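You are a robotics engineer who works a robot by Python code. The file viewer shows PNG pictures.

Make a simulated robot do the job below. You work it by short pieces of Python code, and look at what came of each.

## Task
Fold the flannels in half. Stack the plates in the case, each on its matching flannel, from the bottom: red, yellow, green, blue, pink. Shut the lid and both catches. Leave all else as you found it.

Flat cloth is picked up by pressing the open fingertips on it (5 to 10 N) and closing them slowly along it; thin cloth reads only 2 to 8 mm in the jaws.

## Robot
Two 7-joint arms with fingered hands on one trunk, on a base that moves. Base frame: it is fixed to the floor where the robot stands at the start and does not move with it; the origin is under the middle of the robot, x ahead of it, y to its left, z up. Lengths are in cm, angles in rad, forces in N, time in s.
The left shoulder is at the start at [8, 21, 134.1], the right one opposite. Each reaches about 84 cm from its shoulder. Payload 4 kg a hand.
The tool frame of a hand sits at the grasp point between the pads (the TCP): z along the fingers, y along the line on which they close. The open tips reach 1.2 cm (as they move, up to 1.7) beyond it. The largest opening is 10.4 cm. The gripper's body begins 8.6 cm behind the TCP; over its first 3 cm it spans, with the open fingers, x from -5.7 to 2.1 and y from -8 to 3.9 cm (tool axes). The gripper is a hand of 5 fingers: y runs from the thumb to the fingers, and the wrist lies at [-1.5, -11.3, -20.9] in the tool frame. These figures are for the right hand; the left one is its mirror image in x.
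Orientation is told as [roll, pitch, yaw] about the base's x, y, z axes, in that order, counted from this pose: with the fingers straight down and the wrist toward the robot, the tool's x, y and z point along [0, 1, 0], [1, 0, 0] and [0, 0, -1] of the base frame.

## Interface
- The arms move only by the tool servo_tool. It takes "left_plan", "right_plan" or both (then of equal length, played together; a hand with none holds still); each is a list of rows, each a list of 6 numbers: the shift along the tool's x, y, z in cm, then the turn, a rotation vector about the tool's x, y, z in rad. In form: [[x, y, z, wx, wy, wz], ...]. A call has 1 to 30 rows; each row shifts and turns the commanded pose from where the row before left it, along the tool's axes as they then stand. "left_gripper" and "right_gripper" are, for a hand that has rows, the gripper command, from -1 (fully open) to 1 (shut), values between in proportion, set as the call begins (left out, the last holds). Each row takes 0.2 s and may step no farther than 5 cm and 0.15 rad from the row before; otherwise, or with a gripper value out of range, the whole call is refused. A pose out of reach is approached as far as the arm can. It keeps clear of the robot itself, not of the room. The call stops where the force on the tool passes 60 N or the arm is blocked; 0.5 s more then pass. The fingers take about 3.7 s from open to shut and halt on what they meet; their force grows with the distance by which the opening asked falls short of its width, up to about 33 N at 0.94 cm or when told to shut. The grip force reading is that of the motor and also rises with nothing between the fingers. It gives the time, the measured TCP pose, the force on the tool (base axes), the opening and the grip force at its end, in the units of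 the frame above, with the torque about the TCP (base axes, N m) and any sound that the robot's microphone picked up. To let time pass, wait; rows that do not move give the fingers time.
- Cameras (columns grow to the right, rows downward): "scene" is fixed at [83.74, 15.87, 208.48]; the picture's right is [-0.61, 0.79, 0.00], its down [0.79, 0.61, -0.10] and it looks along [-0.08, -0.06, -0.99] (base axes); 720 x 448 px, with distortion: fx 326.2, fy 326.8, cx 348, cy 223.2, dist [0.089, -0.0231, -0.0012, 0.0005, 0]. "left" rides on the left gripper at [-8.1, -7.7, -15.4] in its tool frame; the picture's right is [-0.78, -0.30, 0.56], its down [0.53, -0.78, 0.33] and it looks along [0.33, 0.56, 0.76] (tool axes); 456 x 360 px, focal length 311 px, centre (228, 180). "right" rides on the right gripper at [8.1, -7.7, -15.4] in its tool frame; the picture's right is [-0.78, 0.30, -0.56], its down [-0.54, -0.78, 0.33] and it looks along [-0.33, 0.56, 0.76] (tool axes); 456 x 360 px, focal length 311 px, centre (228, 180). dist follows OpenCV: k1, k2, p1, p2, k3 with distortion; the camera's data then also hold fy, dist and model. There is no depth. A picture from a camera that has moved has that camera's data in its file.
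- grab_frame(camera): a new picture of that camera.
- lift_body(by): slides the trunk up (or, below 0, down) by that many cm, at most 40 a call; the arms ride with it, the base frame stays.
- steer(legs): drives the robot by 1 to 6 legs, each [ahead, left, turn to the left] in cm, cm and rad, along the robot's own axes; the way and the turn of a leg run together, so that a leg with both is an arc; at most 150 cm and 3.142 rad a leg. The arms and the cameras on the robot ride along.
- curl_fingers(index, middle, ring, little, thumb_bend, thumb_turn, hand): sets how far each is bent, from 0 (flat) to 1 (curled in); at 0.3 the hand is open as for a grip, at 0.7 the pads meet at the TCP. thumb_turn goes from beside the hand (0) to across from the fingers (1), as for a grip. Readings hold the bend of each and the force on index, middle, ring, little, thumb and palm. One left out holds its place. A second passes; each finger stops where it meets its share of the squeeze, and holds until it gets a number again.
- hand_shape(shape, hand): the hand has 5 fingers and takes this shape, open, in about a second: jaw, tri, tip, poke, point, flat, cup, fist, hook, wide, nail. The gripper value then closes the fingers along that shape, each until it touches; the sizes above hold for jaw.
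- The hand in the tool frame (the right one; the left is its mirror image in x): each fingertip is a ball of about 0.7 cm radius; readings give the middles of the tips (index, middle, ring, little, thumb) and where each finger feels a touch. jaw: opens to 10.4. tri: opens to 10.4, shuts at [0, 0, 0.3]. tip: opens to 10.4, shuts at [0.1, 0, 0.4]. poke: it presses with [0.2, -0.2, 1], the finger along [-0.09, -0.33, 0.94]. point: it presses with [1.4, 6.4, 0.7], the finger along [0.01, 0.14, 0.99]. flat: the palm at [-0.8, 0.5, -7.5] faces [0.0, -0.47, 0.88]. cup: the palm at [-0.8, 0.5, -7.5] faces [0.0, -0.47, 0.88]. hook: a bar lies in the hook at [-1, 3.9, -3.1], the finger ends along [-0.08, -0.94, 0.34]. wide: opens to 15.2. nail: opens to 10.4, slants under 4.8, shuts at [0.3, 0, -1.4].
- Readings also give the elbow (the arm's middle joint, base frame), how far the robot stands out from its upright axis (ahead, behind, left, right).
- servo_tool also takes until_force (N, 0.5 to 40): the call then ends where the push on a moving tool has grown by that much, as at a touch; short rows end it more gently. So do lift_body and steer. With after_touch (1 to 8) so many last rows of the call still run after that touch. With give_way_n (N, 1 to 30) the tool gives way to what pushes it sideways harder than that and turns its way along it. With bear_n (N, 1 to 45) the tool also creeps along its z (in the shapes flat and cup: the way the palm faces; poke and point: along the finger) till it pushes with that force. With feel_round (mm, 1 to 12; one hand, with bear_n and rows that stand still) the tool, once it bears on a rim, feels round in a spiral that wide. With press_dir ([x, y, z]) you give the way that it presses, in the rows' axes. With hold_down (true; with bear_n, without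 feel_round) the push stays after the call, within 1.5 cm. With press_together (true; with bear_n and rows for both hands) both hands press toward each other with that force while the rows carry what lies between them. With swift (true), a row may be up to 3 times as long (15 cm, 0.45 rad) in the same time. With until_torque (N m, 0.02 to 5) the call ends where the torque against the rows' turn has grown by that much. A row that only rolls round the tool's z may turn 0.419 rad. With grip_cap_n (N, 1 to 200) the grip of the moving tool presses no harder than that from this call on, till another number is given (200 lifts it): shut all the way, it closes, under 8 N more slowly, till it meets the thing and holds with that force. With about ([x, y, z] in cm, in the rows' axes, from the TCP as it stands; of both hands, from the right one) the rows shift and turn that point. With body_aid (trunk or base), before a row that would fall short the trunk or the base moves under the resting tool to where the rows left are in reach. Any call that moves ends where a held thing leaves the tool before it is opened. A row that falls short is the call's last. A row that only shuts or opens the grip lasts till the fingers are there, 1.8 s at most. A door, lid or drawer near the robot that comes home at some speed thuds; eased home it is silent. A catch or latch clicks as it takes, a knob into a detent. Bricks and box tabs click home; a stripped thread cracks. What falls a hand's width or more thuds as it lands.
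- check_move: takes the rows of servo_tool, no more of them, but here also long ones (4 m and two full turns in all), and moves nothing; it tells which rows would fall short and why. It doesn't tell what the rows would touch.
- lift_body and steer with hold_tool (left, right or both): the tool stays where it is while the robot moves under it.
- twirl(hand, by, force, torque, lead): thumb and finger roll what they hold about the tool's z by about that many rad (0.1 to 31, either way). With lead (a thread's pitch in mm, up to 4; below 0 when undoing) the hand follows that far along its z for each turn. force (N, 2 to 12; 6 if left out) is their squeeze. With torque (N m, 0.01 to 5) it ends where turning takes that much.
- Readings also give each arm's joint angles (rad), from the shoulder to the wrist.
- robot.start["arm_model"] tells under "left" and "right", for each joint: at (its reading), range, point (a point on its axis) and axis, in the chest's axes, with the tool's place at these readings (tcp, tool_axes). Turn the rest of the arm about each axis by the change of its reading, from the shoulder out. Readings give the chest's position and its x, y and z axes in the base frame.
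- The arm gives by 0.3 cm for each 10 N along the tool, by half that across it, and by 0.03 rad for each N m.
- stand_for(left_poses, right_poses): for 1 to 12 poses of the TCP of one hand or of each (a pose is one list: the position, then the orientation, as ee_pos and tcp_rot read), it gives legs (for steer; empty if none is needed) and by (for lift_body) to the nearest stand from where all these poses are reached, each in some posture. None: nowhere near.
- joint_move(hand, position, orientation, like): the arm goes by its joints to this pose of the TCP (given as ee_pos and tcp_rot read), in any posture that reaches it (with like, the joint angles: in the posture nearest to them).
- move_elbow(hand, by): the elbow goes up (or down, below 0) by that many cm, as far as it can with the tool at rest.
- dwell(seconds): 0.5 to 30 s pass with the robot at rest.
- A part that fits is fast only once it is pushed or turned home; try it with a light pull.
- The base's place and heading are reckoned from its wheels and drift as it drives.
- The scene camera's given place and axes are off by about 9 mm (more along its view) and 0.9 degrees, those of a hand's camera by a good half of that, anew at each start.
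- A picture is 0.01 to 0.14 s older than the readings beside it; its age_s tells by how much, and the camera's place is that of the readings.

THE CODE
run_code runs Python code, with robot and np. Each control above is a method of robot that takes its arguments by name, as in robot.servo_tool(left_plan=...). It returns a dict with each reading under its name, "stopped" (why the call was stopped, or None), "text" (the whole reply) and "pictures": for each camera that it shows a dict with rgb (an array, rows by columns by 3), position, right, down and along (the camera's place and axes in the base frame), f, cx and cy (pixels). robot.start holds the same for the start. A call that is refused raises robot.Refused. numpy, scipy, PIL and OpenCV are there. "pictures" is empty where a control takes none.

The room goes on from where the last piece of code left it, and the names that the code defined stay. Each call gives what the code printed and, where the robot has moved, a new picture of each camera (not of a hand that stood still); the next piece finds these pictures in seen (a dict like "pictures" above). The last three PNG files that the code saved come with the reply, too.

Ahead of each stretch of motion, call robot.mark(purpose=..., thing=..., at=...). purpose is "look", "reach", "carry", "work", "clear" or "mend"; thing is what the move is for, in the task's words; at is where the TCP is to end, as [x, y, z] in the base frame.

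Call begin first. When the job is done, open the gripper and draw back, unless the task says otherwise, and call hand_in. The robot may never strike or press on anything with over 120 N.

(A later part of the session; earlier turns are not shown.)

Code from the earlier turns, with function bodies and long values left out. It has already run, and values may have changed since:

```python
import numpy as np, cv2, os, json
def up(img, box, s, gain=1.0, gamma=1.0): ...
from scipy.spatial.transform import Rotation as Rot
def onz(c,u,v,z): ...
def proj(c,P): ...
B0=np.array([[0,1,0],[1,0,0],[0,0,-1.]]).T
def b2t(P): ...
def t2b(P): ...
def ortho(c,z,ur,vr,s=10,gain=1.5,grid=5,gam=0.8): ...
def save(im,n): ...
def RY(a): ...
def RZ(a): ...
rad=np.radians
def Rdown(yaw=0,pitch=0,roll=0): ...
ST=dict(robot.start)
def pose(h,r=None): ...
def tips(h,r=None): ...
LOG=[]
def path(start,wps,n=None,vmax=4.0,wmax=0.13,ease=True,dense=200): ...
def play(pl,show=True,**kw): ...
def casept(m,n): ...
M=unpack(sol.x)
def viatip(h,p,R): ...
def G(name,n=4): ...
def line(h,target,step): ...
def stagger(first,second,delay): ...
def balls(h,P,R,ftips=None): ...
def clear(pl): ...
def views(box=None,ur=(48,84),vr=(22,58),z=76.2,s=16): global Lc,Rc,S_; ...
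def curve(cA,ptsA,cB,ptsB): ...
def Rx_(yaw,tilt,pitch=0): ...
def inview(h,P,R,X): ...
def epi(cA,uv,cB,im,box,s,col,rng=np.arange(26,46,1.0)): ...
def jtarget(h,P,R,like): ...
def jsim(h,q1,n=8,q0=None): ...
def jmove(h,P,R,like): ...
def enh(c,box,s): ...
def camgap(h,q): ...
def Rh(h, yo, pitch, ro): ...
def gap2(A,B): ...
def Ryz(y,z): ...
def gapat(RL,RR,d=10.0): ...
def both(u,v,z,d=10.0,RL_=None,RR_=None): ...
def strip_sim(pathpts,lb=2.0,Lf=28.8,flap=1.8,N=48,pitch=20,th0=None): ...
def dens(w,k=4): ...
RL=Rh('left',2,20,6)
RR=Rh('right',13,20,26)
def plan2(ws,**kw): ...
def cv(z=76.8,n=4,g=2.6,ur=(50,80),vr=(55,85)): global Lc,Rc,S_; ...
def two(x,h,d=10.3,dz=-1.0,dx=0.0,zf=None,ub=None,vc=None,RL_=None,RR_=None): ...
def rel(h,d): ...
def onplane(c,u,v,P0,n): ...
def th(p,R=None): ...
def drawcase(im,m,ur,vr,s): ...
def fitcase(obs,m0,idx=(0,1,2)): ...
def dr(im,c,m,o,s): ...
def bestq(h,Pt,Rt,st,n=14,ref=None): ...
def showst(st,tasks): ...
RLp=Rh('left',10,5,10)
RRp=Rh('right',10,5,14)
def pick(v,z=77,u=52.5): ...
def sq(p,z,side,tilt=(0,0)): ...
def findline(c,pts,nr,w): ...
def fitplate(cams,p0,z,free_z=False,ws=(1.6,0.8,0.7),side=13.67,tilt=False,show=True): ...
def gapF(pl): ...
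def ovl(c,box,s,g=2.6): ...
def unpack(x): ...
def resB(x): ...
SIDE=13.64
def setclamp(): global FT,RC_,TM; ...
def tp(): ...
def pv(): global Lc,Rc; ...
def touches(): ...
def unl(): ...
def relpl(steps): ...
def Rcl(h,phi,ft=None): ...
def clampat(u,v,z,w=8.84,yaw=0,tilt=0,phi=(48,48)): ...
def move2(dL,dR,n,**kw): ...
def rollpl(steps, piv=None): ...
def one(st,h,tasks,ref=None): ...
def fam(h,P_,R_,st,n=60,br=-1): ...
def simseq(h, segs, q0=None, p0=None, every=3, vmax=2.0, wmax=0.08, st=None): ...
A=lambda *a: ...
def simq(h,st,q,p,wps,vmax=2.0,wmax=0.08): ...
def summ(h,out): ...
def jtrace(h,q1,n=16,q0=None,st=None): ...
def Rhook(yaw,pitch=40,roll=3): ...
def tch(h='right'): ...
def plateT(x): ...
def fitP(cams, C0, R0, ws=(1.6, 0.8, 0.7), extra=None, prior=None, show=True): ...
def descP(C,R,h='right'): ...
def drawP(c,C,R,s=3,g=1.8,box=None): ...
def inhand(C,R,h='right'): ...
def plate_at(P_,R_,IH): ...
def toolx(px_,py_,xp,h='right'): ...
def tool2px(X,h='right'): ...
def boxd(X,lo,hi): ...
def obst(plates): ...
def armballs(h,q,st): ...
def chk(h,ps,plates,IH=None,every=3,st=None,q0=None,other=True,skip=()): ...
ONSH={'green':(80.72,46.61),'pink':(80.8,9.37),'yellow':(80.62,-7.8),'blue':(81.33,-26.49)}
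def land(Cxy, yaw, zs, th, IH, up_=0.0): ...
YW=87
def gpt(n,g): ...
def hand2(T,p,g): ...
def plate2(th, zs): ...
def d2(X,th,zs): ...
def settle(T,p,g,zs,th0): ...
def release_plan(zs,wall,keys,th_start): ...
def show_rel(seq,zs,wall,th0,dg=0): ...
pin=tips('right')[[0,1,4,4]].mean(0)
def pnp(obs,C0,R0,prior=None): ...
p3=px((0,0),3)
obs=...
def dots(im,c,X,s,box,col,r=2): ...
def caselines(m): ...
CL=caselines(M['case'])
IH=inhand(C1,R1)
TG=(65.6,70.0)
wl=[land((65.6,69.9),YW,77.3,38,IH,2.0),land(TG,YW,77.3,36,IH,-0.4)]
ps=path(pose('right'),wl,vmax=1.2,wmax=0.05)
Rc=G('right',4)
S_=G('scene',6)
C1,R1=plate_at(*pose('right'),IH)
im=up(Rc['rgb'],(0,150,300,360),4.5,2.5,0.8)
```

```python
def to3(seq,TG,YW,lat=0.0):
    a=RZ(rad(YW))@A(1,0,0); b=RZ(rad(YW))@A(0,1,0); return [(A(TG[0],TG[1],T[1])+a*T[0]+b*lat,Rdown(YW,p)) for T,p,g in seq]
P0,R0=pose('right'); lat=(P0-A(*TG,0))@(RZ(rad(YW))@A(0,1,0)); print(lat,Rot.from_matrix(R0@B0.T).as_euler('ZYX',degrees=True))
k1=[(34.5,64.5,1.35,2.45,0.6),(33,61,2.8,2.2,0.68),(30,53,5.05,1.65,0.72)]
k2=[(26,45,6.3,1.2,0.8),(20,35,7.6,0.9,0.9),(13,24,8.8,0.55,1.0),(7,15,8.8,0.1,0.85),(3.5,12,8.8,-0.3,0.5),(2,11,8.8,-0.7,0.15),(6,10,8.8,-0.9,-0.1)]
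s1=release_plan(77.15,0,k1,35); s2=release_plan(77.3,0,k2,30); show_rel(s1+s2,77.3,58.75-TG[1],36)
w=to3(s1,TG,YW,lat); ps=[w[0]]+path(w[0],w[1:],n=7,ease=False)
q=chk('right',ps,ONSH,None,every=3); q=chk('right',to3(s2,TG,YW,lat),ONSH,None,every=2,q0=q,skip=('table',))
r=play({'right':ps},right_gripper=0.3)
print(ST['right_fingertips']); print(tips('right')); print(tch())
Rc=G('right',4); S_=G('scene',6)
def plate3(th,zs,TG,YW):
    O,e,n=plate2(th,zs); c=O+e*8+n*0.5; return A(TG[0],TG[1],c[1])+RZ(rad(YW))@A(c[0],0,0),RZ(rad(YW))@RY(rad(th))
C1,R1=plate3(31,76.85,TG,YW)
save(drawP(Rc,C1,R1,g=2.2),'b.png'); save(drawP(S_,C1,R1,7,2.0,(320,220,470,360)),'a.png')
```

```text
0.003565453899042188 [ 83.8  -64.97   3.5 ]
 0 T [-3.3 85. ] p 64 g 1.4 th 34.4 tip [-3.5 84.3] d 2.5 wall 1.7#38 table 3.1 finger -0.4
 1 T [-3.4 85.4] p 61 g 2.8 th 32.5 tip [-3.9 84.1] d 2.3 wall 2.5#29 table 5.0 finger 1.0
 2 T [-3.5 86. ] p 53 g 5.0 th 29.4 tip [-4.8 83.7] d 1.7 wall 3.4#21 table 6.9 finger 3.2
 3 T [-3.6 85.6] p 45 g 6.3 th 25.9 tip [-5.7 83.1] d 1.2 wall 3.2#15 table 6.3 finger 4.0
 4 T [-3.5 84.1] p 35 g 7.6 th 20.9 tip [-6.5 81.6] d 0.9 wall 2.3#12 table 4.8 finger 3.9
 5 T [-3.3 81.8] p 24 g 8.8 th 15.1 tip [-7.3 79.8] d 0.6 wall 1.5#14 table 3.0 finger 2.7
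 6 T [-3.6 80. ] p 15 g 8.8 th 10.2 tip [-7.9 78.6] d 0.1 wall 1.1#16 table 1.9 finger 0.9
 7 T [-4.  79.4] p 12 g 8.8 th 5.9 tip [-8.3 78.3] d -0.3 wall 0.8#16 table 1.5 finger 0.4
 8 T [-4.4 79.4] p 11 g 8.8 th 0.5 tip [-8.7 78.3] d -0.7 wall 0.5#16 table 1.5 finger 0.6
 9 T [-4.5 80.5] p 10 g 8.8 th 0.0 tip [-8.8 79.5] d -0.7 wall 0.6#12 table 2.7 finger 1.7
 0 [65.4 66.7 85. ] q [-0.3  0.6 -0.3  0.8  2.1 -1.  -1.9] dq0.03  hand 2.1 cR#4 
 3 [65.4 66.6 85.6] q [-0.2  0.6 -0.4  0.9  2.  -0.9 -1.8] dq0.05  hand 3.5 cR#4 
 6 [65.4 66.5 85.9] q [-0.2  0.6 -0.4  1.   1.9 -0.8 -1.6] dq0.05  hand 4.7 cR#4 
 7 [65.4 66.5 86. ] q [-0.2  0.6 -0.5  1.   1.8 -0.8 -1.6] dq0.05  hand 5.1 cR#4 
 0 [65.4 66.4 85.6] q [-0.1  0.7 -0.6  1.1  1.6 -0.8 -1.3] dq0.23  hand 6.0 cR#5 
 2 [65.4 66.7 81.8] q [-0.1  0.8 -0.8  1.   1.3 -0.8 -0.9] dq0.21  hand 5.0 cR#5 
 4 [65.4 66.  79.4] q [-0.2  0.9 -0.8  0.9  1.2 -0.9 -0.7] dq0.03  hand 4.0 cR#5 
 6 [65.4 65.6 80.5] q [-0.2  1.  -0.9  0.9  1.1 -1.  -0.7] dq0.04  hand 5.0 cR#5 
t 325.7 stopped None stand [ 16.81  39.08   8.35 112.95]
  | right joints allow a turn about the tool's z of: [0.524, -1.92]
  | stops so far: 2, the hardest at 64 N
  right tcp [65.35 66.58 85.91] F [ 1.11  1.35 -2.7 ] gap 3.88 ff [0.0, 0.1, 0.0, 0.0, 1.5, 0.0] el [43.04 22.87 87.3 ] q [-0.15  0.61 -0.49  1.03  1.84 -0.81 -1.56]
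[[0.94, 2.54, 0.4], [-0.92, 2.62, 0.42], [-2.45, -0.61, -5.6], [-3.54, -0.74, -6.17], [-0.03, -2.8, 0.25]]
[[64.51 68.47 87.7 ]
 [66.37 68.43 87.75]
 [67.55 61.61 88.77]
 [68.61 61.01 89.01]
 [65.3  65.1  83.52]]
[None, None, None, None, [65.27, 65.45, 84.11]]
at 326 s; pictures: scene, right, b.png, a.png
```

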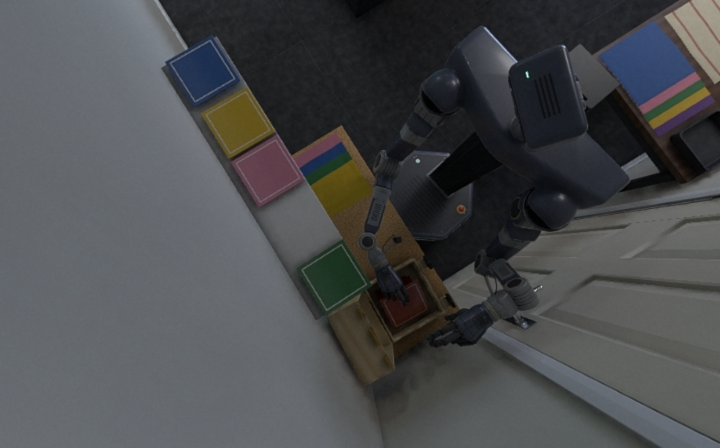

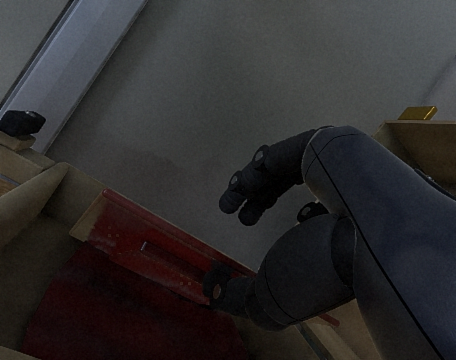

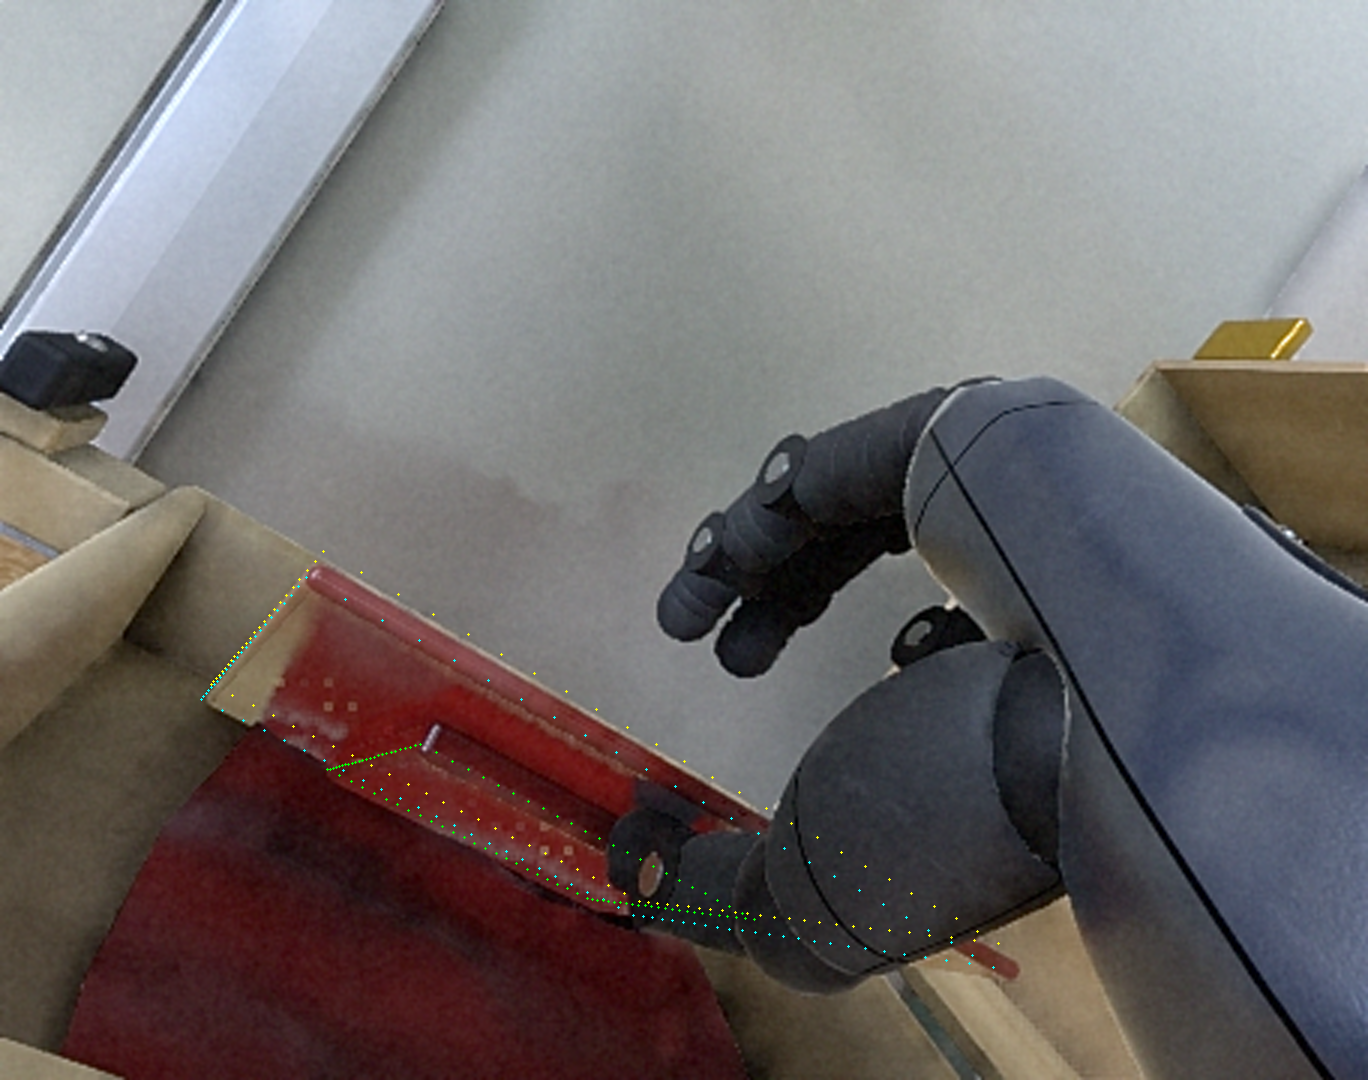

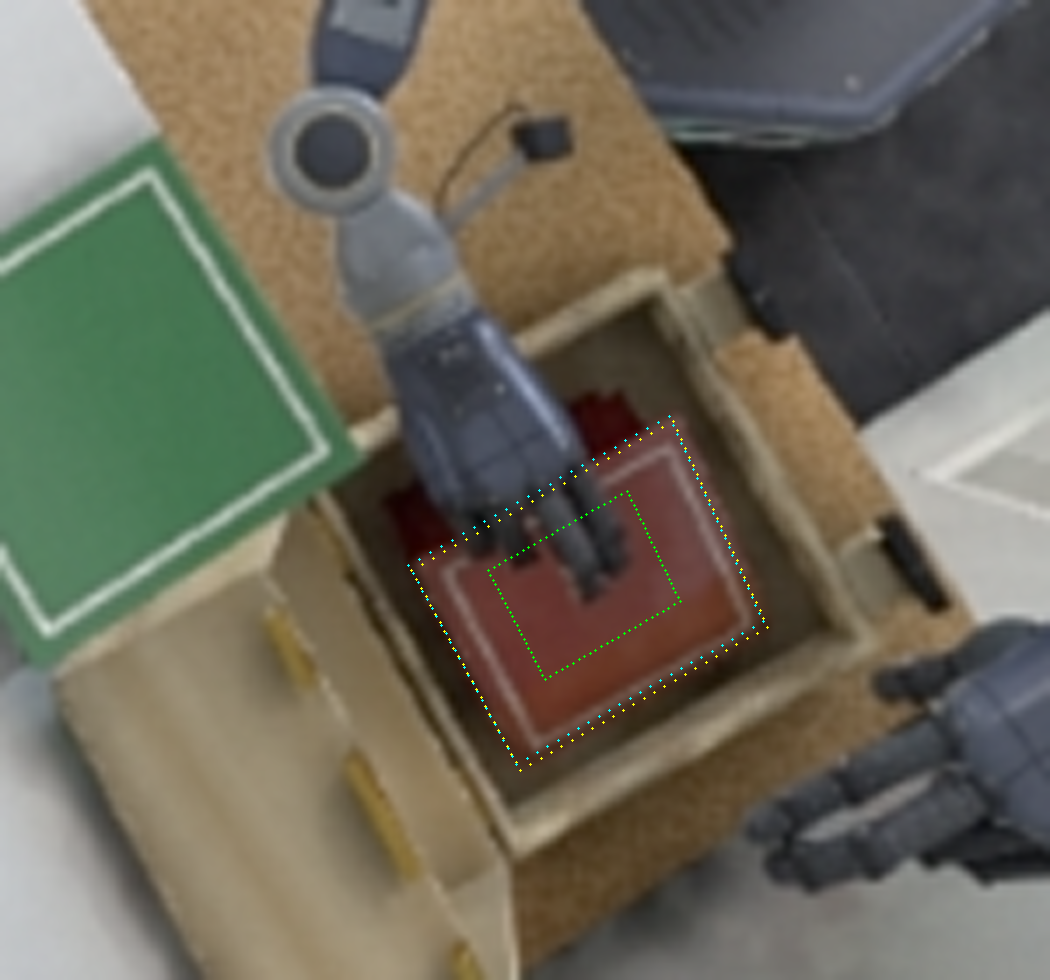

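```python
obs=[(Rc,(-7.9,7.9,-0.25),p3(316,577),1),(Rc,(7.95,7.95,-0.3),p3(209,702),1),(Rc,(-7.9,-7.9,-0.25),p3(1010,970),1),(Rc,(4.3,4.3,-1.2),p3(330,772),0.7),(Rc,(-4.3,4.3,-1.15),p3(427,749),1)]
C1,R1=pnp(obs,C1,R1)
print('thumb in plate',R1.T@(tips('right')[4]-C1))
```

```text
[ 0.1 -0.7  0.1 -1.1 -0.2 -0.4  0.6  1.3 -0.3  1.4]
plate C [65.69 70.81 81.5 ] yaw/pitch/roll [86.47 30.66 -0.24]  TCP in plate [-5.91  0.07  1.63]
  bottom corners [[58.1, 77.9, 77.0], [74.1, 77.0, 77.0], [57.3, 64.2, 85.1], [73.2, 63.2, 85.2]]
  in hand: droop -6.2 swing -0.5 roll -0.0
thumb in plate [-5.96  0.04 -1.18]
at 326 s; pictures: none, as the robot has not moved
```

```python
TG=(65.6,70.1)
sA=release_plan(76.95,0,[(27.5,48,5.9,1.95,0.75),(21.5,37,7.5,1.2,0.9)],30); sB=release_plan(77.3,0,[(13,24,8.8,0.55,1.0),(7,15,8.8,0.1,0.85),(3.5,12,8.8,-0.3,0.5),(2,11,8.8,-0.75,0.12)],30)
show_rel(sA+sB,77.3,58.75-TG[1],31)
w=to3(sA+sB,TG,YW,0)
ps=path(pose('right'),w[:3],n=9,ease=False)+path(w[2],[w[3]],n=3,ease=False)+path(w[3],[w[4]],n=2,ease=False)+path(w[4],[w[5]],n=3,ease=False)
r=play({'right':ps},right_gripper=-0.4)
print(ST['right_fingertips']); print(tips('right')); print(tch())
Rc=G('right',4); S_=G('scene',6)
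C1,R1=plate3(0,77.3,TG,YW)
save(drawP(Rc,C1,R1,g=2.2),'b.png'); save(drawP(S_,C1,R1,7,2.0,(320,220,470,360)),'a.png')
```

```text
0 T [-3.  85.2] p 48 g 5.9 th 26.0 tip [-4.8 82.8] d 2.1 wall 3.3#20 table 6.0 finger 3.8
 1 T [-3.2 84.1] p 37 g 7.5 th 21.5 tip [-6.1 81.5] d 1.3 wall 2.6#14 table 4.8 finger 3.9
 2 T [-3.3 81.8] p 24 g 8.8 th 15.1 tip [-7.3 79.8] d 0.6 wall 1.6#14 table 3.0 finger 2.7
 3 T [-3.6 80. ] p 15 g 8.8 th 10.2 tip [-7.9 78.6] d 0.1 wall 1.2#16 table 1.9 finger 0.9
 4 T [-4.  79.4] p 12 g 8.8 th 5.9 tip [-8.3 78.3] d -0.3 wall 0.9#17 table 1.5 finger 0.4
 5 T [-4.4 79.4] p 11 g 8.8 th 0.0 tip [-8.8 78.3] d -0.7 wall 0.5#16 table 1.6 finger 0.7
t 329.9 stopped None stand [ 16.81  39.08   8.35 113.01]
  | right joints allow a turn about the tool's z of: [2.443, -0.698]
  | stops so far: 2, the hardest at 64 N
  right tcp [65.36 65.71 79.48] F [0.44 1.43 0.  ] gap 7.05 ff [0.1, 0.1, 0.1, 0.0, 0.1, 0.0] el [50.48 24.66 94.  ] q [-0.16  0.93 -0.88  0.96  1.15 -0.94 -0.68]
[[0.91, 4.47, 0.43], [-0.9, 4.24, 0.38], [-2.45, -0.61, -5.6], [-3.54, -0.74, -6.17], [-0.04, -4.56, 0.16]]
[[64.69 70.22 79.93]
 [66.48 69.89 79.94]
 [67.71 63.89 84.86]
 [68.79 63.59 85.39]
 [65.17 61.27 78.43]]
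[None, None, None, None, [65.24, 63.67, 78.89]]
at 330 s; pictures: scene, right, b.png, a.png
```

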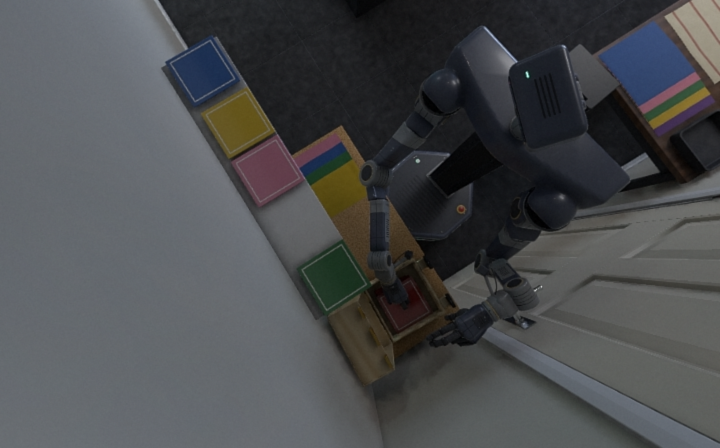

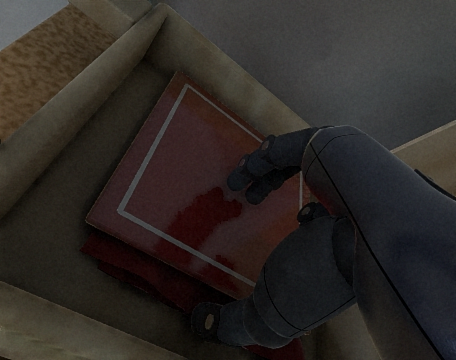

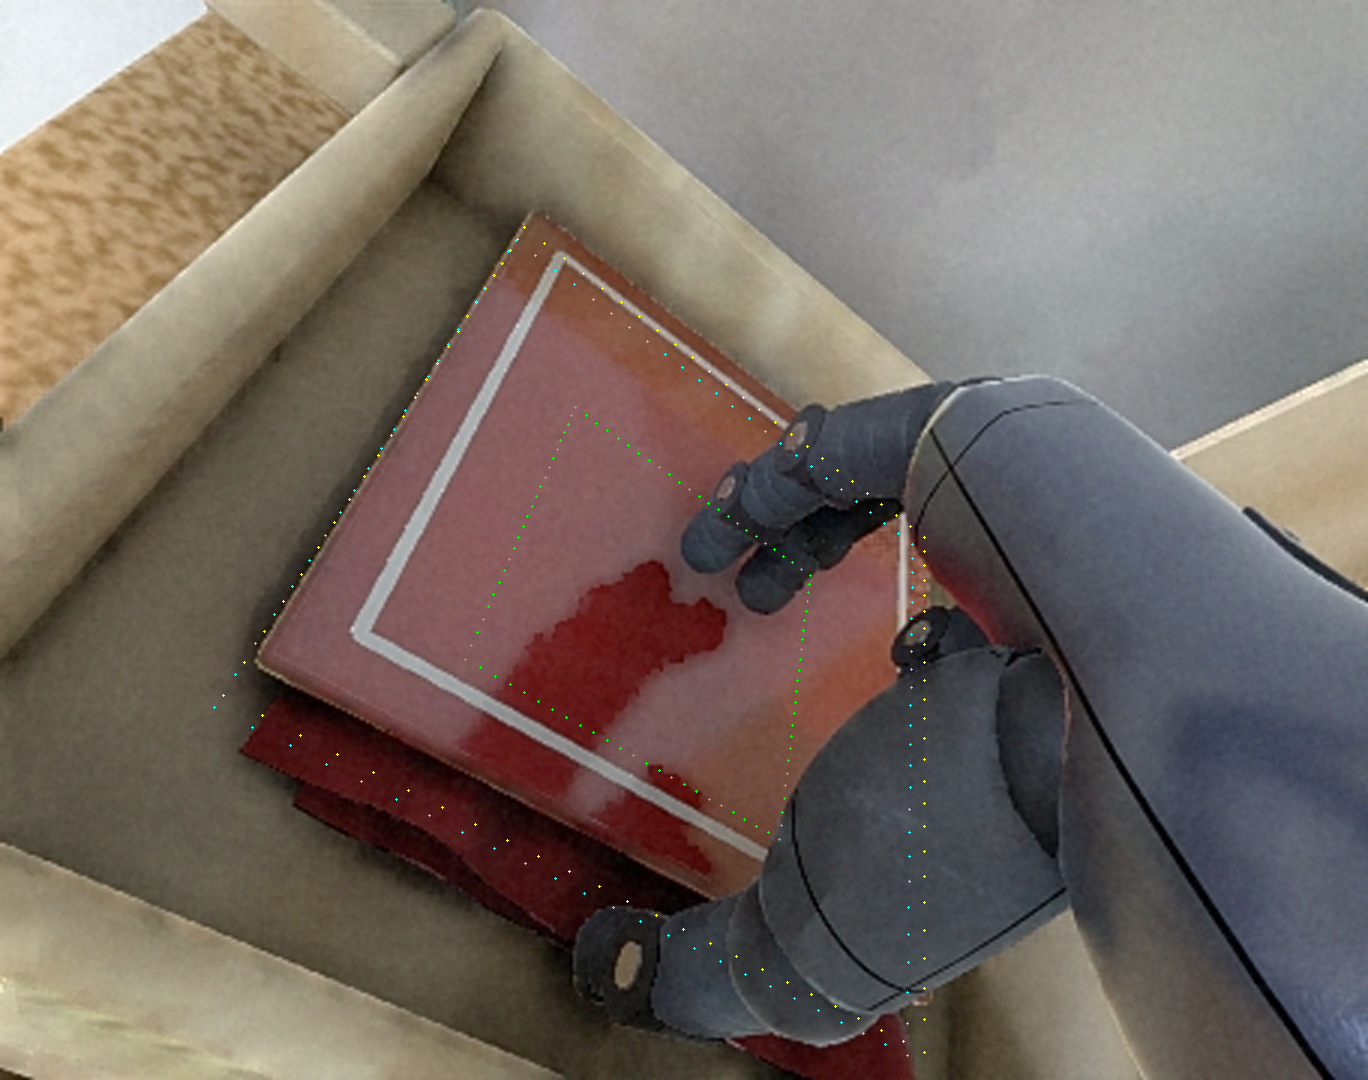

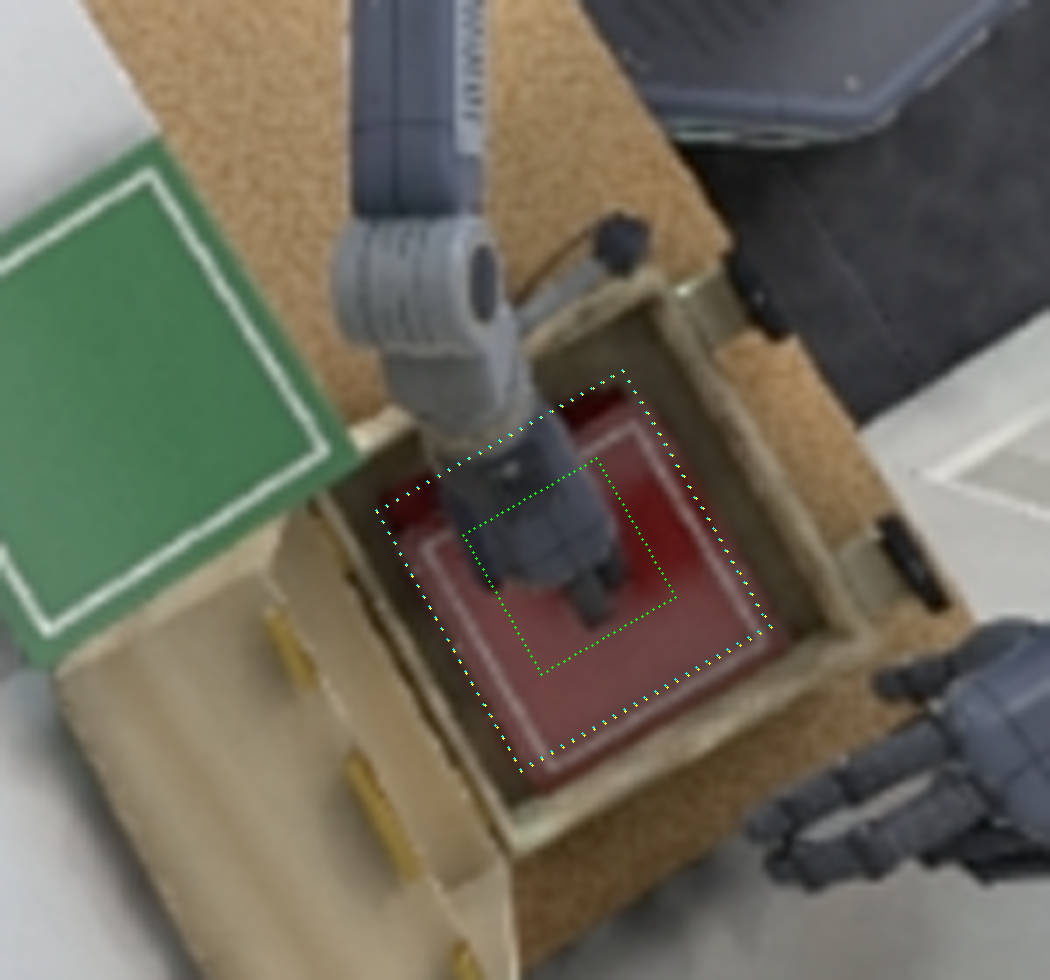

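```python
x=fitplate([Rc],(65.7,71.3,rad(-3)),78.5,side=SIDE,free_z=True,tilt=True)
x2=fitplate([S_],(65.4,71.6,rad(-3)),78.5,side=SIDE,ws=(1.2,0.8,0.7))
save(ortho(S_,76.4,(44,92),(-8,40),20,1.8),'a.png')
print(RLp,RRp,Rot.from_matrix(RLp@B0.T).as_euler('ZYX',degrees=True),Rot.from_matrix(RRp@B0.T).as_euler('ZYX',degrees=True))
print(np.array(ST['left_joint angles']),ST['left_fingertips'])
```

```text
plate u 65.72 v 71.05 yaw -2.26 z 78.65 tilt 0.1 0.4 n/side [ 8 22 14 16] med res 0.005
plate u 65.42 v 71.75 yaw -2.29 z 78.50 tilt 0.0 0.0 n/side [15 20 15  3] med res 0.025
[[ 0.19  0.98  0.05]
 [ 0.97 -0.17 -0.19]
 [-0.17  0.09 -0.98]] [[-0.19  0.98  0.04]
 [ 0.95  0.17  0.25]
 [ 0.24  0.09 -0.97]] [-10.  -5. -10.] [10. -5. 14.]
[ 0.71  0.64 -0.16  2.18  0.74 -1.41 -0.15] [[-0.89, 5.89, 0.24], [0.87, 5.89, 0.36], [2.44, -0.67, -5.55], [3.68, -0.82, -6.17], [-0.05, -6.09, 0.19]]
at 330 s; pictures: a.png
```

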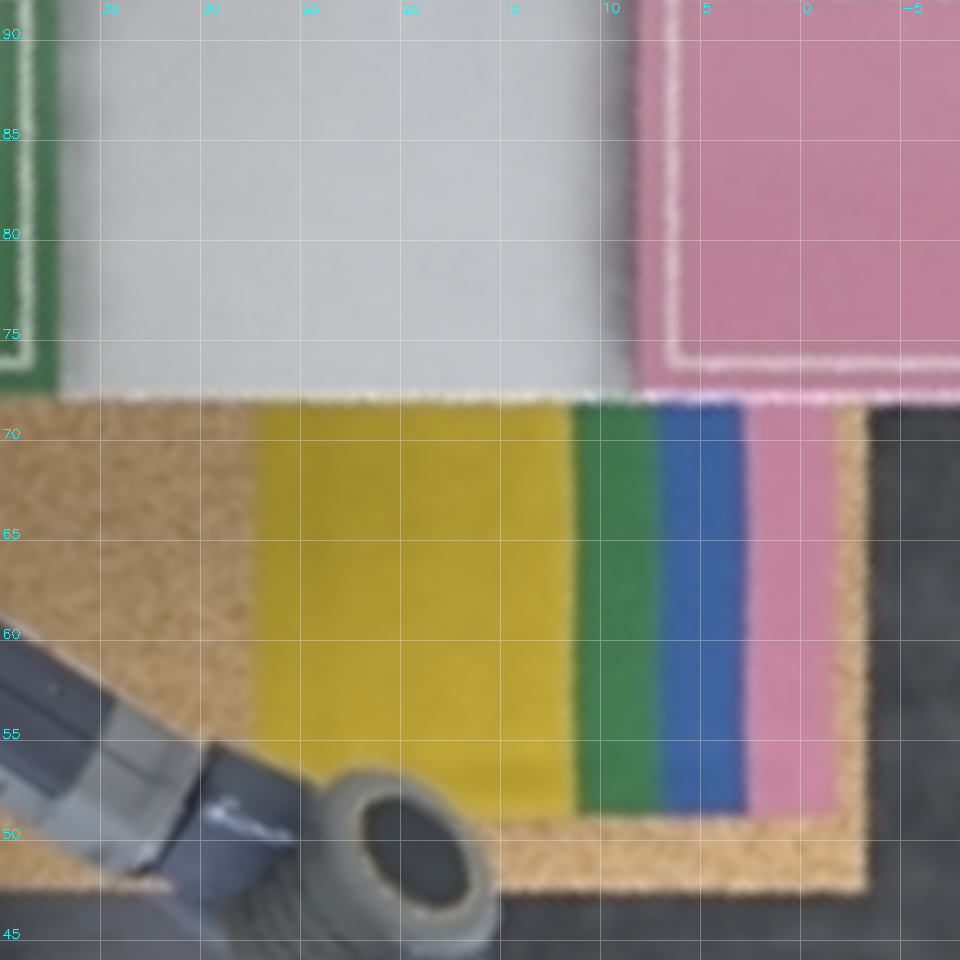

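```python
STACK={'red':(65.72,71.05,-2.26,78.65)}
def eul(R): return np.round(Rot.from_matrix(R@B0.T).as_euler('ZYX',degrees=True)).astype(int)
S0={}
for i,r in enumerate(LOG):
    S0={**S0,**r}
    if 'left_ee_pos' not in S0 or r.get('time') is None or r['time']>240: continue
    s='%3d t%.0f z%.0f'%(i,r['time'],S0['chest position'][2])
    for h in ('left','right'):
        s+=' | %s %s g%.1f %s'%(np.round(pose(h,S0)[0],1),eul(pose(h,S0)[1]),S0[h+'_finger_gap'],np.round(np.array(S0[h+'_finger forces'])[[0,1,4]]).astype(int))
    print(s.replace('[ ','[').replace('  ',' '))
```

```text
0 t3 z134 | [66.9 72.1 123.4] [15 0 0] g10.4 [0 0 0] | [73.4 26.4 125.5] [15 0 0] g10.4 [0 0 0]
 1 t4 z134 | [66.9 72. 123.4] [15 0 0] g10.4 [0 0 0] | [73.3 26.3 125.5] [15 0 0] g0.0 [0 0 0]
 2 t6 z127 | [66.9 72. 116.5] [15 0 0] g10.4 [0 0 0] | [73.4 26.4 118.6] [15 0 0] g0.0 [0 0 0]
 3 t7 z127 | [66.9 72. 116.4] [15 0 0] g10.4 [0 0 0] | [73.2 26.5 118.6] [15 0 0] g4.0 [0 0 0]
 4 t12 z127 | [62. 59.6 93.1] [0 0 0] g3.9 [0 0 0] | [66.4 35.7 85.9] [-67 43 32] g4.0 [0 0 0]
 5 t15 z127 | [62.1 59.6 93.1] [0 0 0] g3.9 [0 0 0] | [66.4 36.4 83.2] [-66 43 33] g4.0 [0 1 0]
 6 t18 z127 | [62. 59.7 93.1] [0 0 0] g3.9 [0 0 0] | [66.4 51.5 83.2] [-66 42 33] g4.0 [0 4 0]
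 7 t22 z127 | [64.2 31. 86. ] [0 0 0] g3.9 [0 0 0] | [61.8 13.4 101.8] [-67 44 32] g4.0 [0 0 0]
 8 t23 z127 | [68. 29.8 78.5] [4 0 0] g3.9 [0 0 0] | [61.8 13.5 101.8] [-67 44 32] g4.0 [0 0 0]
 9 t25 z127 | [68.1 29.8 77.2] [4 0 0] g4.0 [0 0 0] | [61.8 13.4 101.8] [-67 44 32] g4.0 [0 0 0]
 10 t26 z127 | [68.1 29.8 77.2] [4 0 0] g4.0 [0 0 0] | [61.8 13.5 101.9] [-67 44 32] g4.0 [0 0 0]
 11 t30 z127 | [68.1 29.9 77.1] [4 0 0] g0.1 [0 0 0] | [61.8 13.5 101.8] [-67 44 32] g4.0 [0 0 0]
 12 t34 z127 | [63.1 41.6 95.4] [0 0 0] g0.1 [0 0 0] | [61.8 13.4 101.8] [-67 44 32] g4.0 [0 0 0]
 13 t37 z127 | [63.2 41.6 95.4] [0 0 0] g0.1 [0 0 0] | [61.9 13.5 101.9] [-67 44 32] g4.0 [0 0 0]
 14 t43 z127 | [57.7 42.6 78.3] [ 0 -20  0] g0.1 [0 0 0] | [61.8 13.4 101.8] [-67 44 32] g4.0 [0 0 0]
 15 t45 z127 | [57.7 42.7 78.3] [ 0 -20  0] g3.7 [0 0 0] | [61.8 13.5 101.8] [-67 44 32] g4.0 [0 0 0]
 16 t47 z127 | [59.2 42.6 88. ] [0 -5 0] g3.7 [0 0 0] | [61.8 13.5 101.9] [-67 44 32] g4.0 [0 0 0]
 17 t48 z127 | [59.2 42.6 88. ] [0 -5 0] g10.2 [0 0 0] | [61.8 13.4 101.8] [-67 44 32] g4.0 [0 0 0]
 18 t50 z127 | [72.2 44. 78.8] [0 8 0] g2.5 [0 0 0] | [61.8 13.4 101.8] [-67 44 32] g4.0 [0 0 0]
 19 t53 z127 | [71.2 43.8 78.6] [0 8 0] g0.0 [0 0 0] | [61.8 13.4 101.8] [-67 44 32] g4.0 [0 0 0]
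 20 t64 z127 | [62.3 43.7 110. ] [0 0 0] g0.0 [0 0 0] | [61.8 13.5 101.8] [-67 44 32] g4.0 [0 0 0]
 21 t67 z127 | [68.8 46.6 78.5] [0 0 0] g3.0 [0 0 0] | [61.8 13.5 101.8] [-67 44 32] g4.0 [0 0 0]
 22 t68 z127 | [68.5 45.2 77.4] [6 1 0] g2.5 [0 0 0] | [61.9 13.5 101.8] [-67 44 32] g4.0 [0 0 0]
 23 t70 z127 | [68.6 45.2 77.2] [6 1 0] g2.4 [1 0 0] | [61.8 13.4 101.9] [-67 44 32] g4.0 [0 0 0]
 24 t73 z127 | [68.8 45.1 77.3] [6 1 0] g0.0 [0 0 0] | [61.8 13.4 101.8] [-67 44 32] g4.0 [0 0 0]
 25 t74 z127 | [68.9 47.8 78.8] [6 1 0] g0.0 [0 0 0] | [61.8 13.5 101.9] [-67 44 32] g4.0 [0 0 0]
 26 t78 z127 | [70.2 43. 84. ] [-80 -2 12] g5.2 [0 0 0] | [61.8 13.4 101.9] [-67 44 32] g4.0 [0 0 0]
 27 t79 z127 | [70.2 43. 84. ] [-80 -2 12] g9.6 [0 0 0] | [61.9 13.4 101.8] [-67 44 32] g4.0 [0 0 0]
 28 t80 z127 | [70. 42.8 78.7] [-80 -2 12] g7.4 [0 0 0] | [61.8 13.5 101.8] [-67 44 32] g4.0 [0 0 0]
 29 t86 z127 | [70. 42.8 78.7] [-80 -2 12] g0.0 [0 0 0] | [61.8 13.4 101.8] [-67 44 32] g4.0 [0 0 0]
 30 t88 z127 | [68.7 42.9 84. ] [-80 -2 12] g0.0 [0 0 0] | [61.9 13.4 101.8] [-67 44 32] g4.0 [0 0 0]
 31 t91 z127 | [57.2 42.7 109. ] [-83 -7 41] g0.0 [0 0 0] | [61.8 13.4 101.8] [-67 44 32] g4.0 [0 0 0]
 32 t94 z127 | [57.2 42.7 109. ] [-83 -7 41] g0.0 [0 0 0] | [57.3 18.8 105.2] [5 67 85] g4.0 [0 0 0]
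 33 t99 z127 | [58.8 42.7 83.3] [-87 -9 70] g0.0 [0 0 0] | [57.3 18.7 105.2] [5 67 85] g4.0 [0 0 0]
 34 t101 z127 | [58.8 42.7 83.3] [-87 -9 70] g6.8 [0 0 0] | [57.3 18.7 105.2] [5 67 85] g4.0 [0 0 0]
 35 t106 z127 | [60.1 44.6 90. ] [-10 -3  0] g6.8 [0 0 0] | [57.3 18.7 105.2] [5 67 85] g4.0 [0 0 0]
 36 t107 z127 | [58.8 42.1 78.8] [-5 0 0] g3.5 [0 0 0] | [57.3 18.7 105.2] [5 67 85] g4.0 [0 0 0]
 37 t110 z127 | [58.8 42.1 77.7] [-5 0 0] g3.6 [0 0 0] | [57.3 18.7 105.2] [5 67 85] g4.0 [0 0 0]
 38 t113 z127 | [58.8 42. 77.7] [-5 0 0] g0.0 [0 0 0] | [57.3 18.7 105.2] [5 67 85] g4.0 [0 0 0]
 39 t115 z127 | [58.8 43.1 82.5] [-5 0 0] g0.0 [0 0 0] | [57.3 18.7 105.2] [5 67 85] g4.0 [0 0 0]
 40 t118 z127 | [58.2 42.5 113. ] [ 0 -18  0] g0.0 [0 0 0] | [57.3 18.7 105.2] [5 67 85] g4.0 [0 0 0]
 41 t121 z127 | [60.2 39.6 88. ] [-65 -4  9] g7.4 [0 0 0] | [57.3 18.7 105.2] [5 67 85] g4.0 [0 0 0]
 42 t123 z127 | [60.7 37.9 77.9] [-110  1  4] g3.7 [0 0 0] | [57.3 18.7 105.2] [5 67 85] g4.0 [0 0 0]
 43 t127 z127 | [60.7 37.9 77.9] [-110  1  4] g0.0 [0 0 0] | [57.3 18.7 105.2] [5 67 85] g4.0 [0 0 0]
 44 t129 z127 | [59.7 42.6 93. ] [-85 -1  8] g0.0 [0 0 0] | [57.3 18.7 105.2] [5 67 85] g4.0 [0 0 0]
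 45 t133 z127 | [59.2 41.6 113. ] [-81 -4 24] g0.0 [0 0 0] | [57.3 18.7 105.2] [5 67 85] g4.0 [0 0 0]
 46 t139 z127 | [58.4 41.1 113.1] [-74 -7 23] g0.0 [0 0 0] | [57.4 18.7 105.2] [5 67 85] g4.0 [0 0 0]
 47 t141 z127 | [58.4 41.1 113.1] [-74 -7 23] g0.0 [0 0 0] | [57.3 18.7 105.2] [5 67 85] g4.0 [0 0 0]
 48 t145 z127 | [58.3 41.1 113. ] [-73 -7 22] g0.0 [0 0 0] | [57.3 18.7 105.2] [5 67 85] g4.0 [0 0 0]
 49 t146 z127 | [58.3 41.1 113. ] [-73 -7 23] g0.0 [0 0 0] | [57.3 18.7 105.2] [5 67 85] g4.0 [0 0 0]
 50 t151 z127 | [52.7 36.5 110.8] [15 -30  2] g0.0 [0 0 0] | [57.3 18.7 105.2] [5 67 85] g4.0 [0 0 0]
 51 t159 z127 | [77.2 50.6 80. ] [10 -24  0] g0.0 [0 0 0] | [57.3 18.7 105.2] [5 67 85] g4.0 [0 0 0]
 52 t160 z127 | [77.1 50.6 80. ] [10 -24  0] g0.0 [0 0 0] | [57.3 18.7 105.2] [5 67 85] g9.9 [0 0 0]
 53 t165 z127 | [64.2 47.7 98. ] [-20 -15 -5] g0.0 [0 0 0] | [59.2 23.7 99. ] [35 -15 35] g4.5 [0 0 0]
 54 t170 z127 | [64.2 47.6 99.9] [-85 -1 16] g0.0 [0 0 0] | [59.2 23.7 99. ] [35 -15 35] g4.5 [0 0 0]
 55 t176 z127 | [64.2 47.7 100. ] [-85 -1 16] g0.0 [0 0 0] | [61.4 41.6 93.4] [25 5 74] g3.6 [0 0 0]
 56 t177 z127 | [64.2 47.7 100. ] [-85 -1 16] g0.0 [0 0 0] | [60. 44.9 92.4] [24 5 74] g3.6 [0 0 0]
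 57 t180 z127 | [64.2 47.7 100. ] [-85 -1 16] g0.0 [0 0 0] | [60. 44.9 92.4] [24 5 74] g0.0 [0 0 0]
 58 t184 z127 | [62.2 53.6 109. ] [-6 -20 -10] g0.0 [0 0 0] | [62.2 43.9 109. ] [15 -20 20] g0.0 [0 0 0]
 59 t185 z127 | [62.2 53.6 109. ] [-6 -20 -10] g0.0 [0 0 0] | [62.2 43.9 109.1] [15 -19 20] g0.0 [0 0 0]
 60 t191 z127 | [56.7 74.4 108.2] [-2 -20 -6] g0.0 [0 0 0] | [56.8 64.1 107.1] [13 -20 26] g0.0 [0 0 0]
 61 t196 z127 | [72.6 74.3 94. ] [-2 -20 -6] g0.0 [0 0 0] | [72.6 63.9 92.9] [13 -20 26] g0.0 [0 0 0]
 62 t200 z127 | [63.7 74.4 81.5] [-2 -20 -6] g0.0 [0 0 0] | [64.4 64.2 81. ] [13 -20 25] g0.0 [0 0 0]
 63 t201 z127 | [62.2 74.9 80.7] [-2 -20 -6] g0.0 [0 0 0] | [62.7 64.2 80.7] [13 -20 26] g0.0 [0 0 0]
 64 t204 z127 | [59.7 74.9 89.9] [-2 -20 -6] g2.9 [0 0 0] | [60.1 64.1 89.9] [13 -20 26] g3.0 [0 0 0]
 65 t208 z127 | [62.6 75.6 79.1] [25 -22  0] g3.0 [0 0 4] | [62.2 54. 95.9] [13 -20 27] g3.0 [0 0 0]
 66 t216 z127 | [63.4 76. 81.5] [25 -22  0] g2.9 [0 0 0] | [62.2 54.1 95.9] [13 -20 27] g3.0 [0 0 0]
 67 t219 z127 | [62.6 75.6 81.1] [25 -22  0] g0.0 [0 0 0] | [62.2 54.1 95.9] [13 -20 27] g3.0 [0 0 0]
 68 t220 z127 | [62.1 74.3 83.5] [25 -22  0] g0.0 [0 0 0] | [62.2 54.1 95.9] [13 -20 27] g3.0 [0 0 0]
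 69 t222 z127 | [60.2 75.8 80.6] [25 -22  0] g0.0 [0 0 0] | [62.2 54.1 95.9] [13 -20 27] g3.0 [0 0 0]
 70 t223 z127 | [60.7 76.6 79.2] [25 -22  0] g0.0 [0 0 0] | [62.2 54.1 95.9] [13 -20 27] g3.0 [0 0 0]
 71 t227 z127 | [60.7 74.1 91.9] [25 -22  0] g2.8 [0 0 0] | [62.3 54. 95.9] [13 -20 27] g3.0 [0 0 0]
 72 t230 z146 | [60.8 74.1 111.1] [25 -22  0] g2.8 [0 0 0] | [62.3 54.1 115.1] [13 -20 27] g3.0 [0 0 0]
 73 t232 z146 | [65.2 65.5 111.2] [18 -22  0] g2.8 [0 0 0] | [64.4 45.5 115.1] [ 6 -20 27] g3.0 [0 0 0]
 74 t233 z146 | [65.1 65.8 111.1] [18 -22  0] g7.3 [0 0 0] | [64.3 45.8 115.1] [ 6 -20 27] g3.0 [0 0 0]
 75 t234 z146 | [65.1 65.8 111.1] [18 -22  0] g10.9 [0 0 0] | [64.3 45.8 115.1] [ 6 -20 27] g9.4 [0 0 0]
 76 t238 z146 | [73.2 47.9 121.1] [55 22 -28] g14.8 [0 0 0] | [71.3 33.9 120.4] [-33 15 41] g14.8 [0 0 0]
at 330 s; pictures: none, as the robot has not moved
```

```python
p0=robot.start['pictures']['scene']
print([k for k in p0])
save(up(p0['rgb'],(150,20,500,400),3,1.6,0.8),'a.png'); save(up(S_['rgb'].astype(np.uint8),(150,20,500,400),3,1.6,0.8),'b.png')
print([k for k in M], M)
```

```text
['position', 'right', 'down', 'along', 'f', 'cx', 'cy', 'fy', 'dist', 'model', 'age_s', 'rgb']
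['cal', 'odo', 'case', 'pl', 'side', 'zp', 'zt', 'fl'] {'cal': {'scene': array([-0.73, -0.18, -0.41, -0.01,  0.01, -0.  ]), 'left': array([ 0.22, -0.22, -0.3 , -0.01,  0.01, -0.  ]), 'right': array([-0.19, -0.16, -0.6 ,  0.  ,  0.  ,  0.  ])}, 'odo': array([-0.14,  1.07,  0.01]), 'case': array([65.1 , 69.3 , -0.04, 11.55, 11.53,  0.96, 81.4 , 76.81,  1.69, 10.83,  0.41]), 'pl': array([[ 81.35, -26.41,   0.01],
       [ 80.6 ,  -7.71,   0.  ],
       [ 80.64,   9.99,  -0.  ],
       [ 80.69,  27.73,  -0.  ],
       [ 80.76,  45.4 ,  -0.  ]]), 'side': np.float64(13.67055264890585), 'zp': np.float64(111.82127561248979), 'zt': np.float64(75.51871558466446), 'fl': array([[51.31, 31.57],
       [81.8 , 31.41],
       [51.05, -1.73]])}
at 330 s; pictures: a.png, b.png
```

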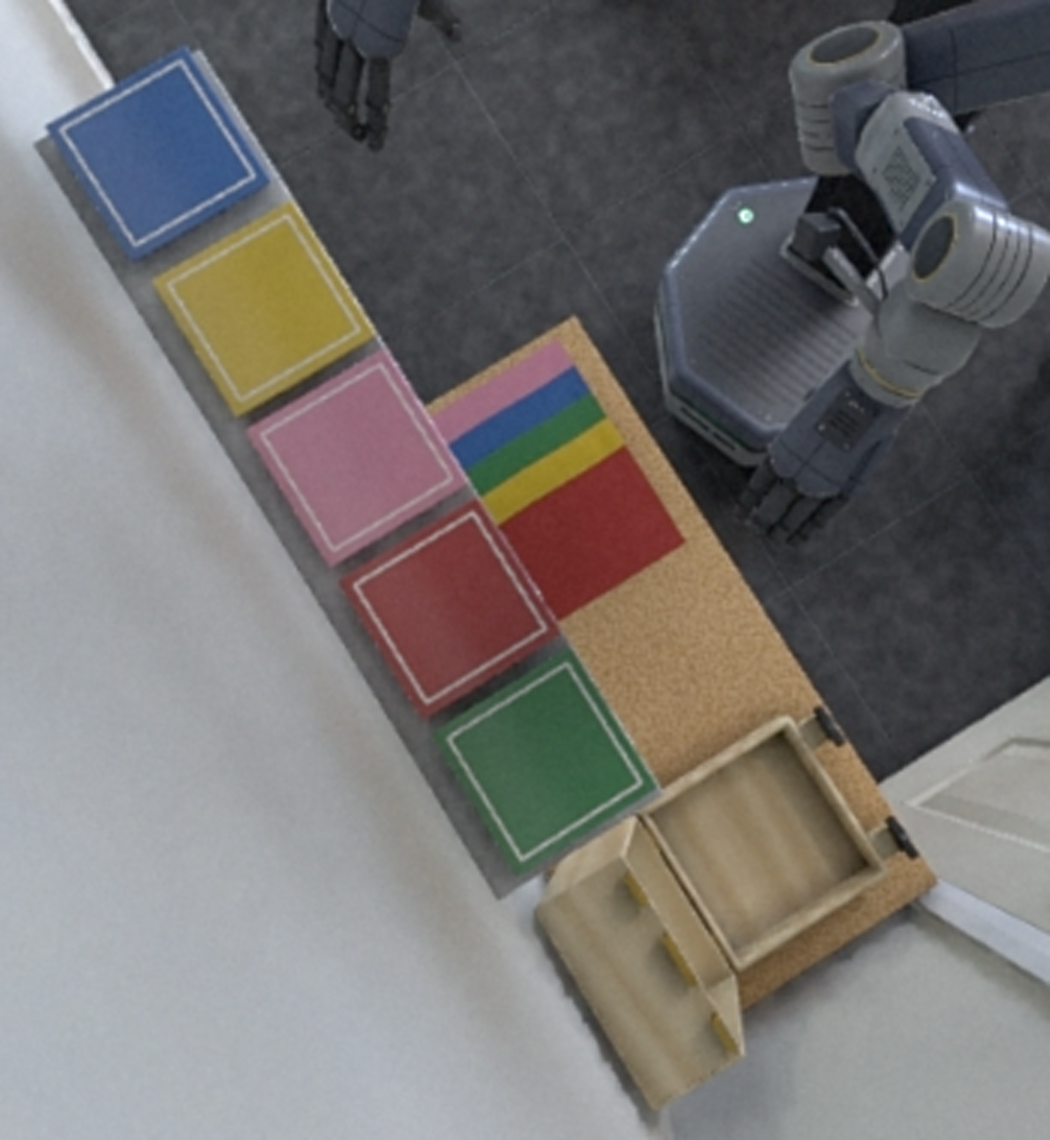

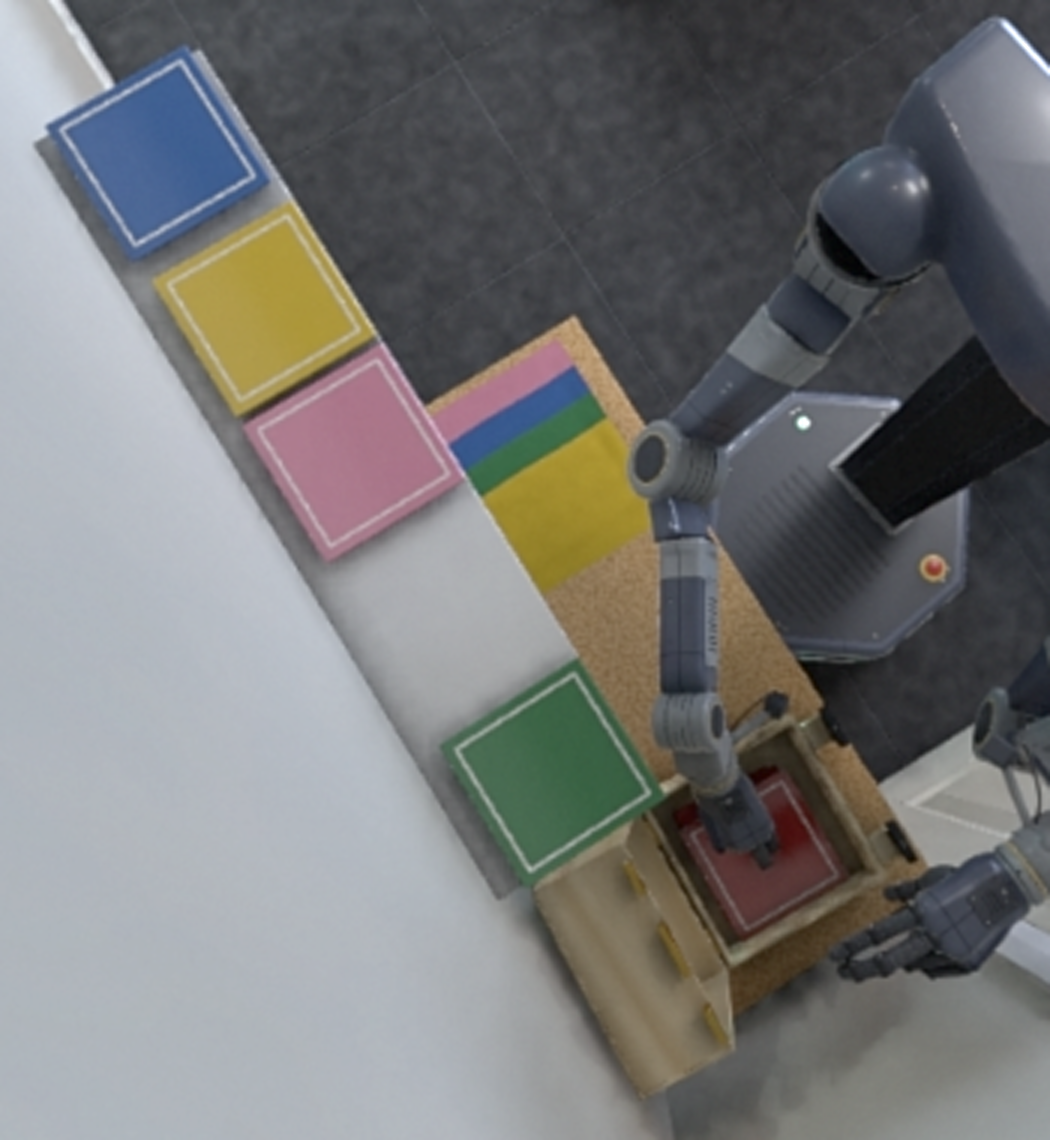

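```python
print('old',gapat(RLp,RRp,12.4),gapat(RL,RR,10.3))
for a in ((10,10,10,10),(14,14,6,8),(15,15,5,6),(18,14,4,6),(20,16,0,6),(20,18,2,4)):
    print(a,[round(gapat(Rh('left',a[0],2,a[1]),Rh('right',a[2],2,a[3]),d),1) for d in (11.5,12,12.5)])
for a in ((0,2,12,24),(0,3,10,22),(2,4,10,20),(2,4,8,20),(0,0,12,24)):
    print(a,[round(gapat(Rh('left',a[0],20,a[1]),Rh('right',a[2],20,a[3]),d),1) for d in (11.5,12,12.5)])
```

```text
old 2.2459296529124364 2.8704333554547095
(10, 10, 10, 10) [np.float64(-0.2), np.float64(0.3), np.float64(0.8)]
(14, 14, 6, 8) [np.float64(0.5), np.float64(1.0), np.float64(1.5)]
(15, 15, 5, 6) [np.float64(0.2), np.float64(0.7), np.float64(1.2)]
(18, 14, 4, 6) [np.float64(0.2), np.float64(0.7), np.float64(1.2)]
(20, 16, 0, 6) [np.float64(0.6), np.float64(1.1), np.float64(1.6)]
(20, 18, 2, 4) [np.float64(0.9), np.float64(1.4), np.float64(1.9)]
(0, 2, 12, 24) [np.float64(1.7), np.float64(2.2), np.float64(2.7)]
(0, 3, 10, 22) [np.float64(0.9), np.float64(1.3), np.float64(1.8)]
(2, 4, 10, 20) [np.float64(1.0), np.float64(1.4), np.float64(1.9)]
(2, 4, 8, 20) [np.float64(0.5), np.float64(1.0), np.float64(1.4)]
(0, 0, 12, 24) [np.float64(1.2), np.float64(1.7), np.float64(2.2)]
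at 330 s; pictures: none, as the robot has not moved
```

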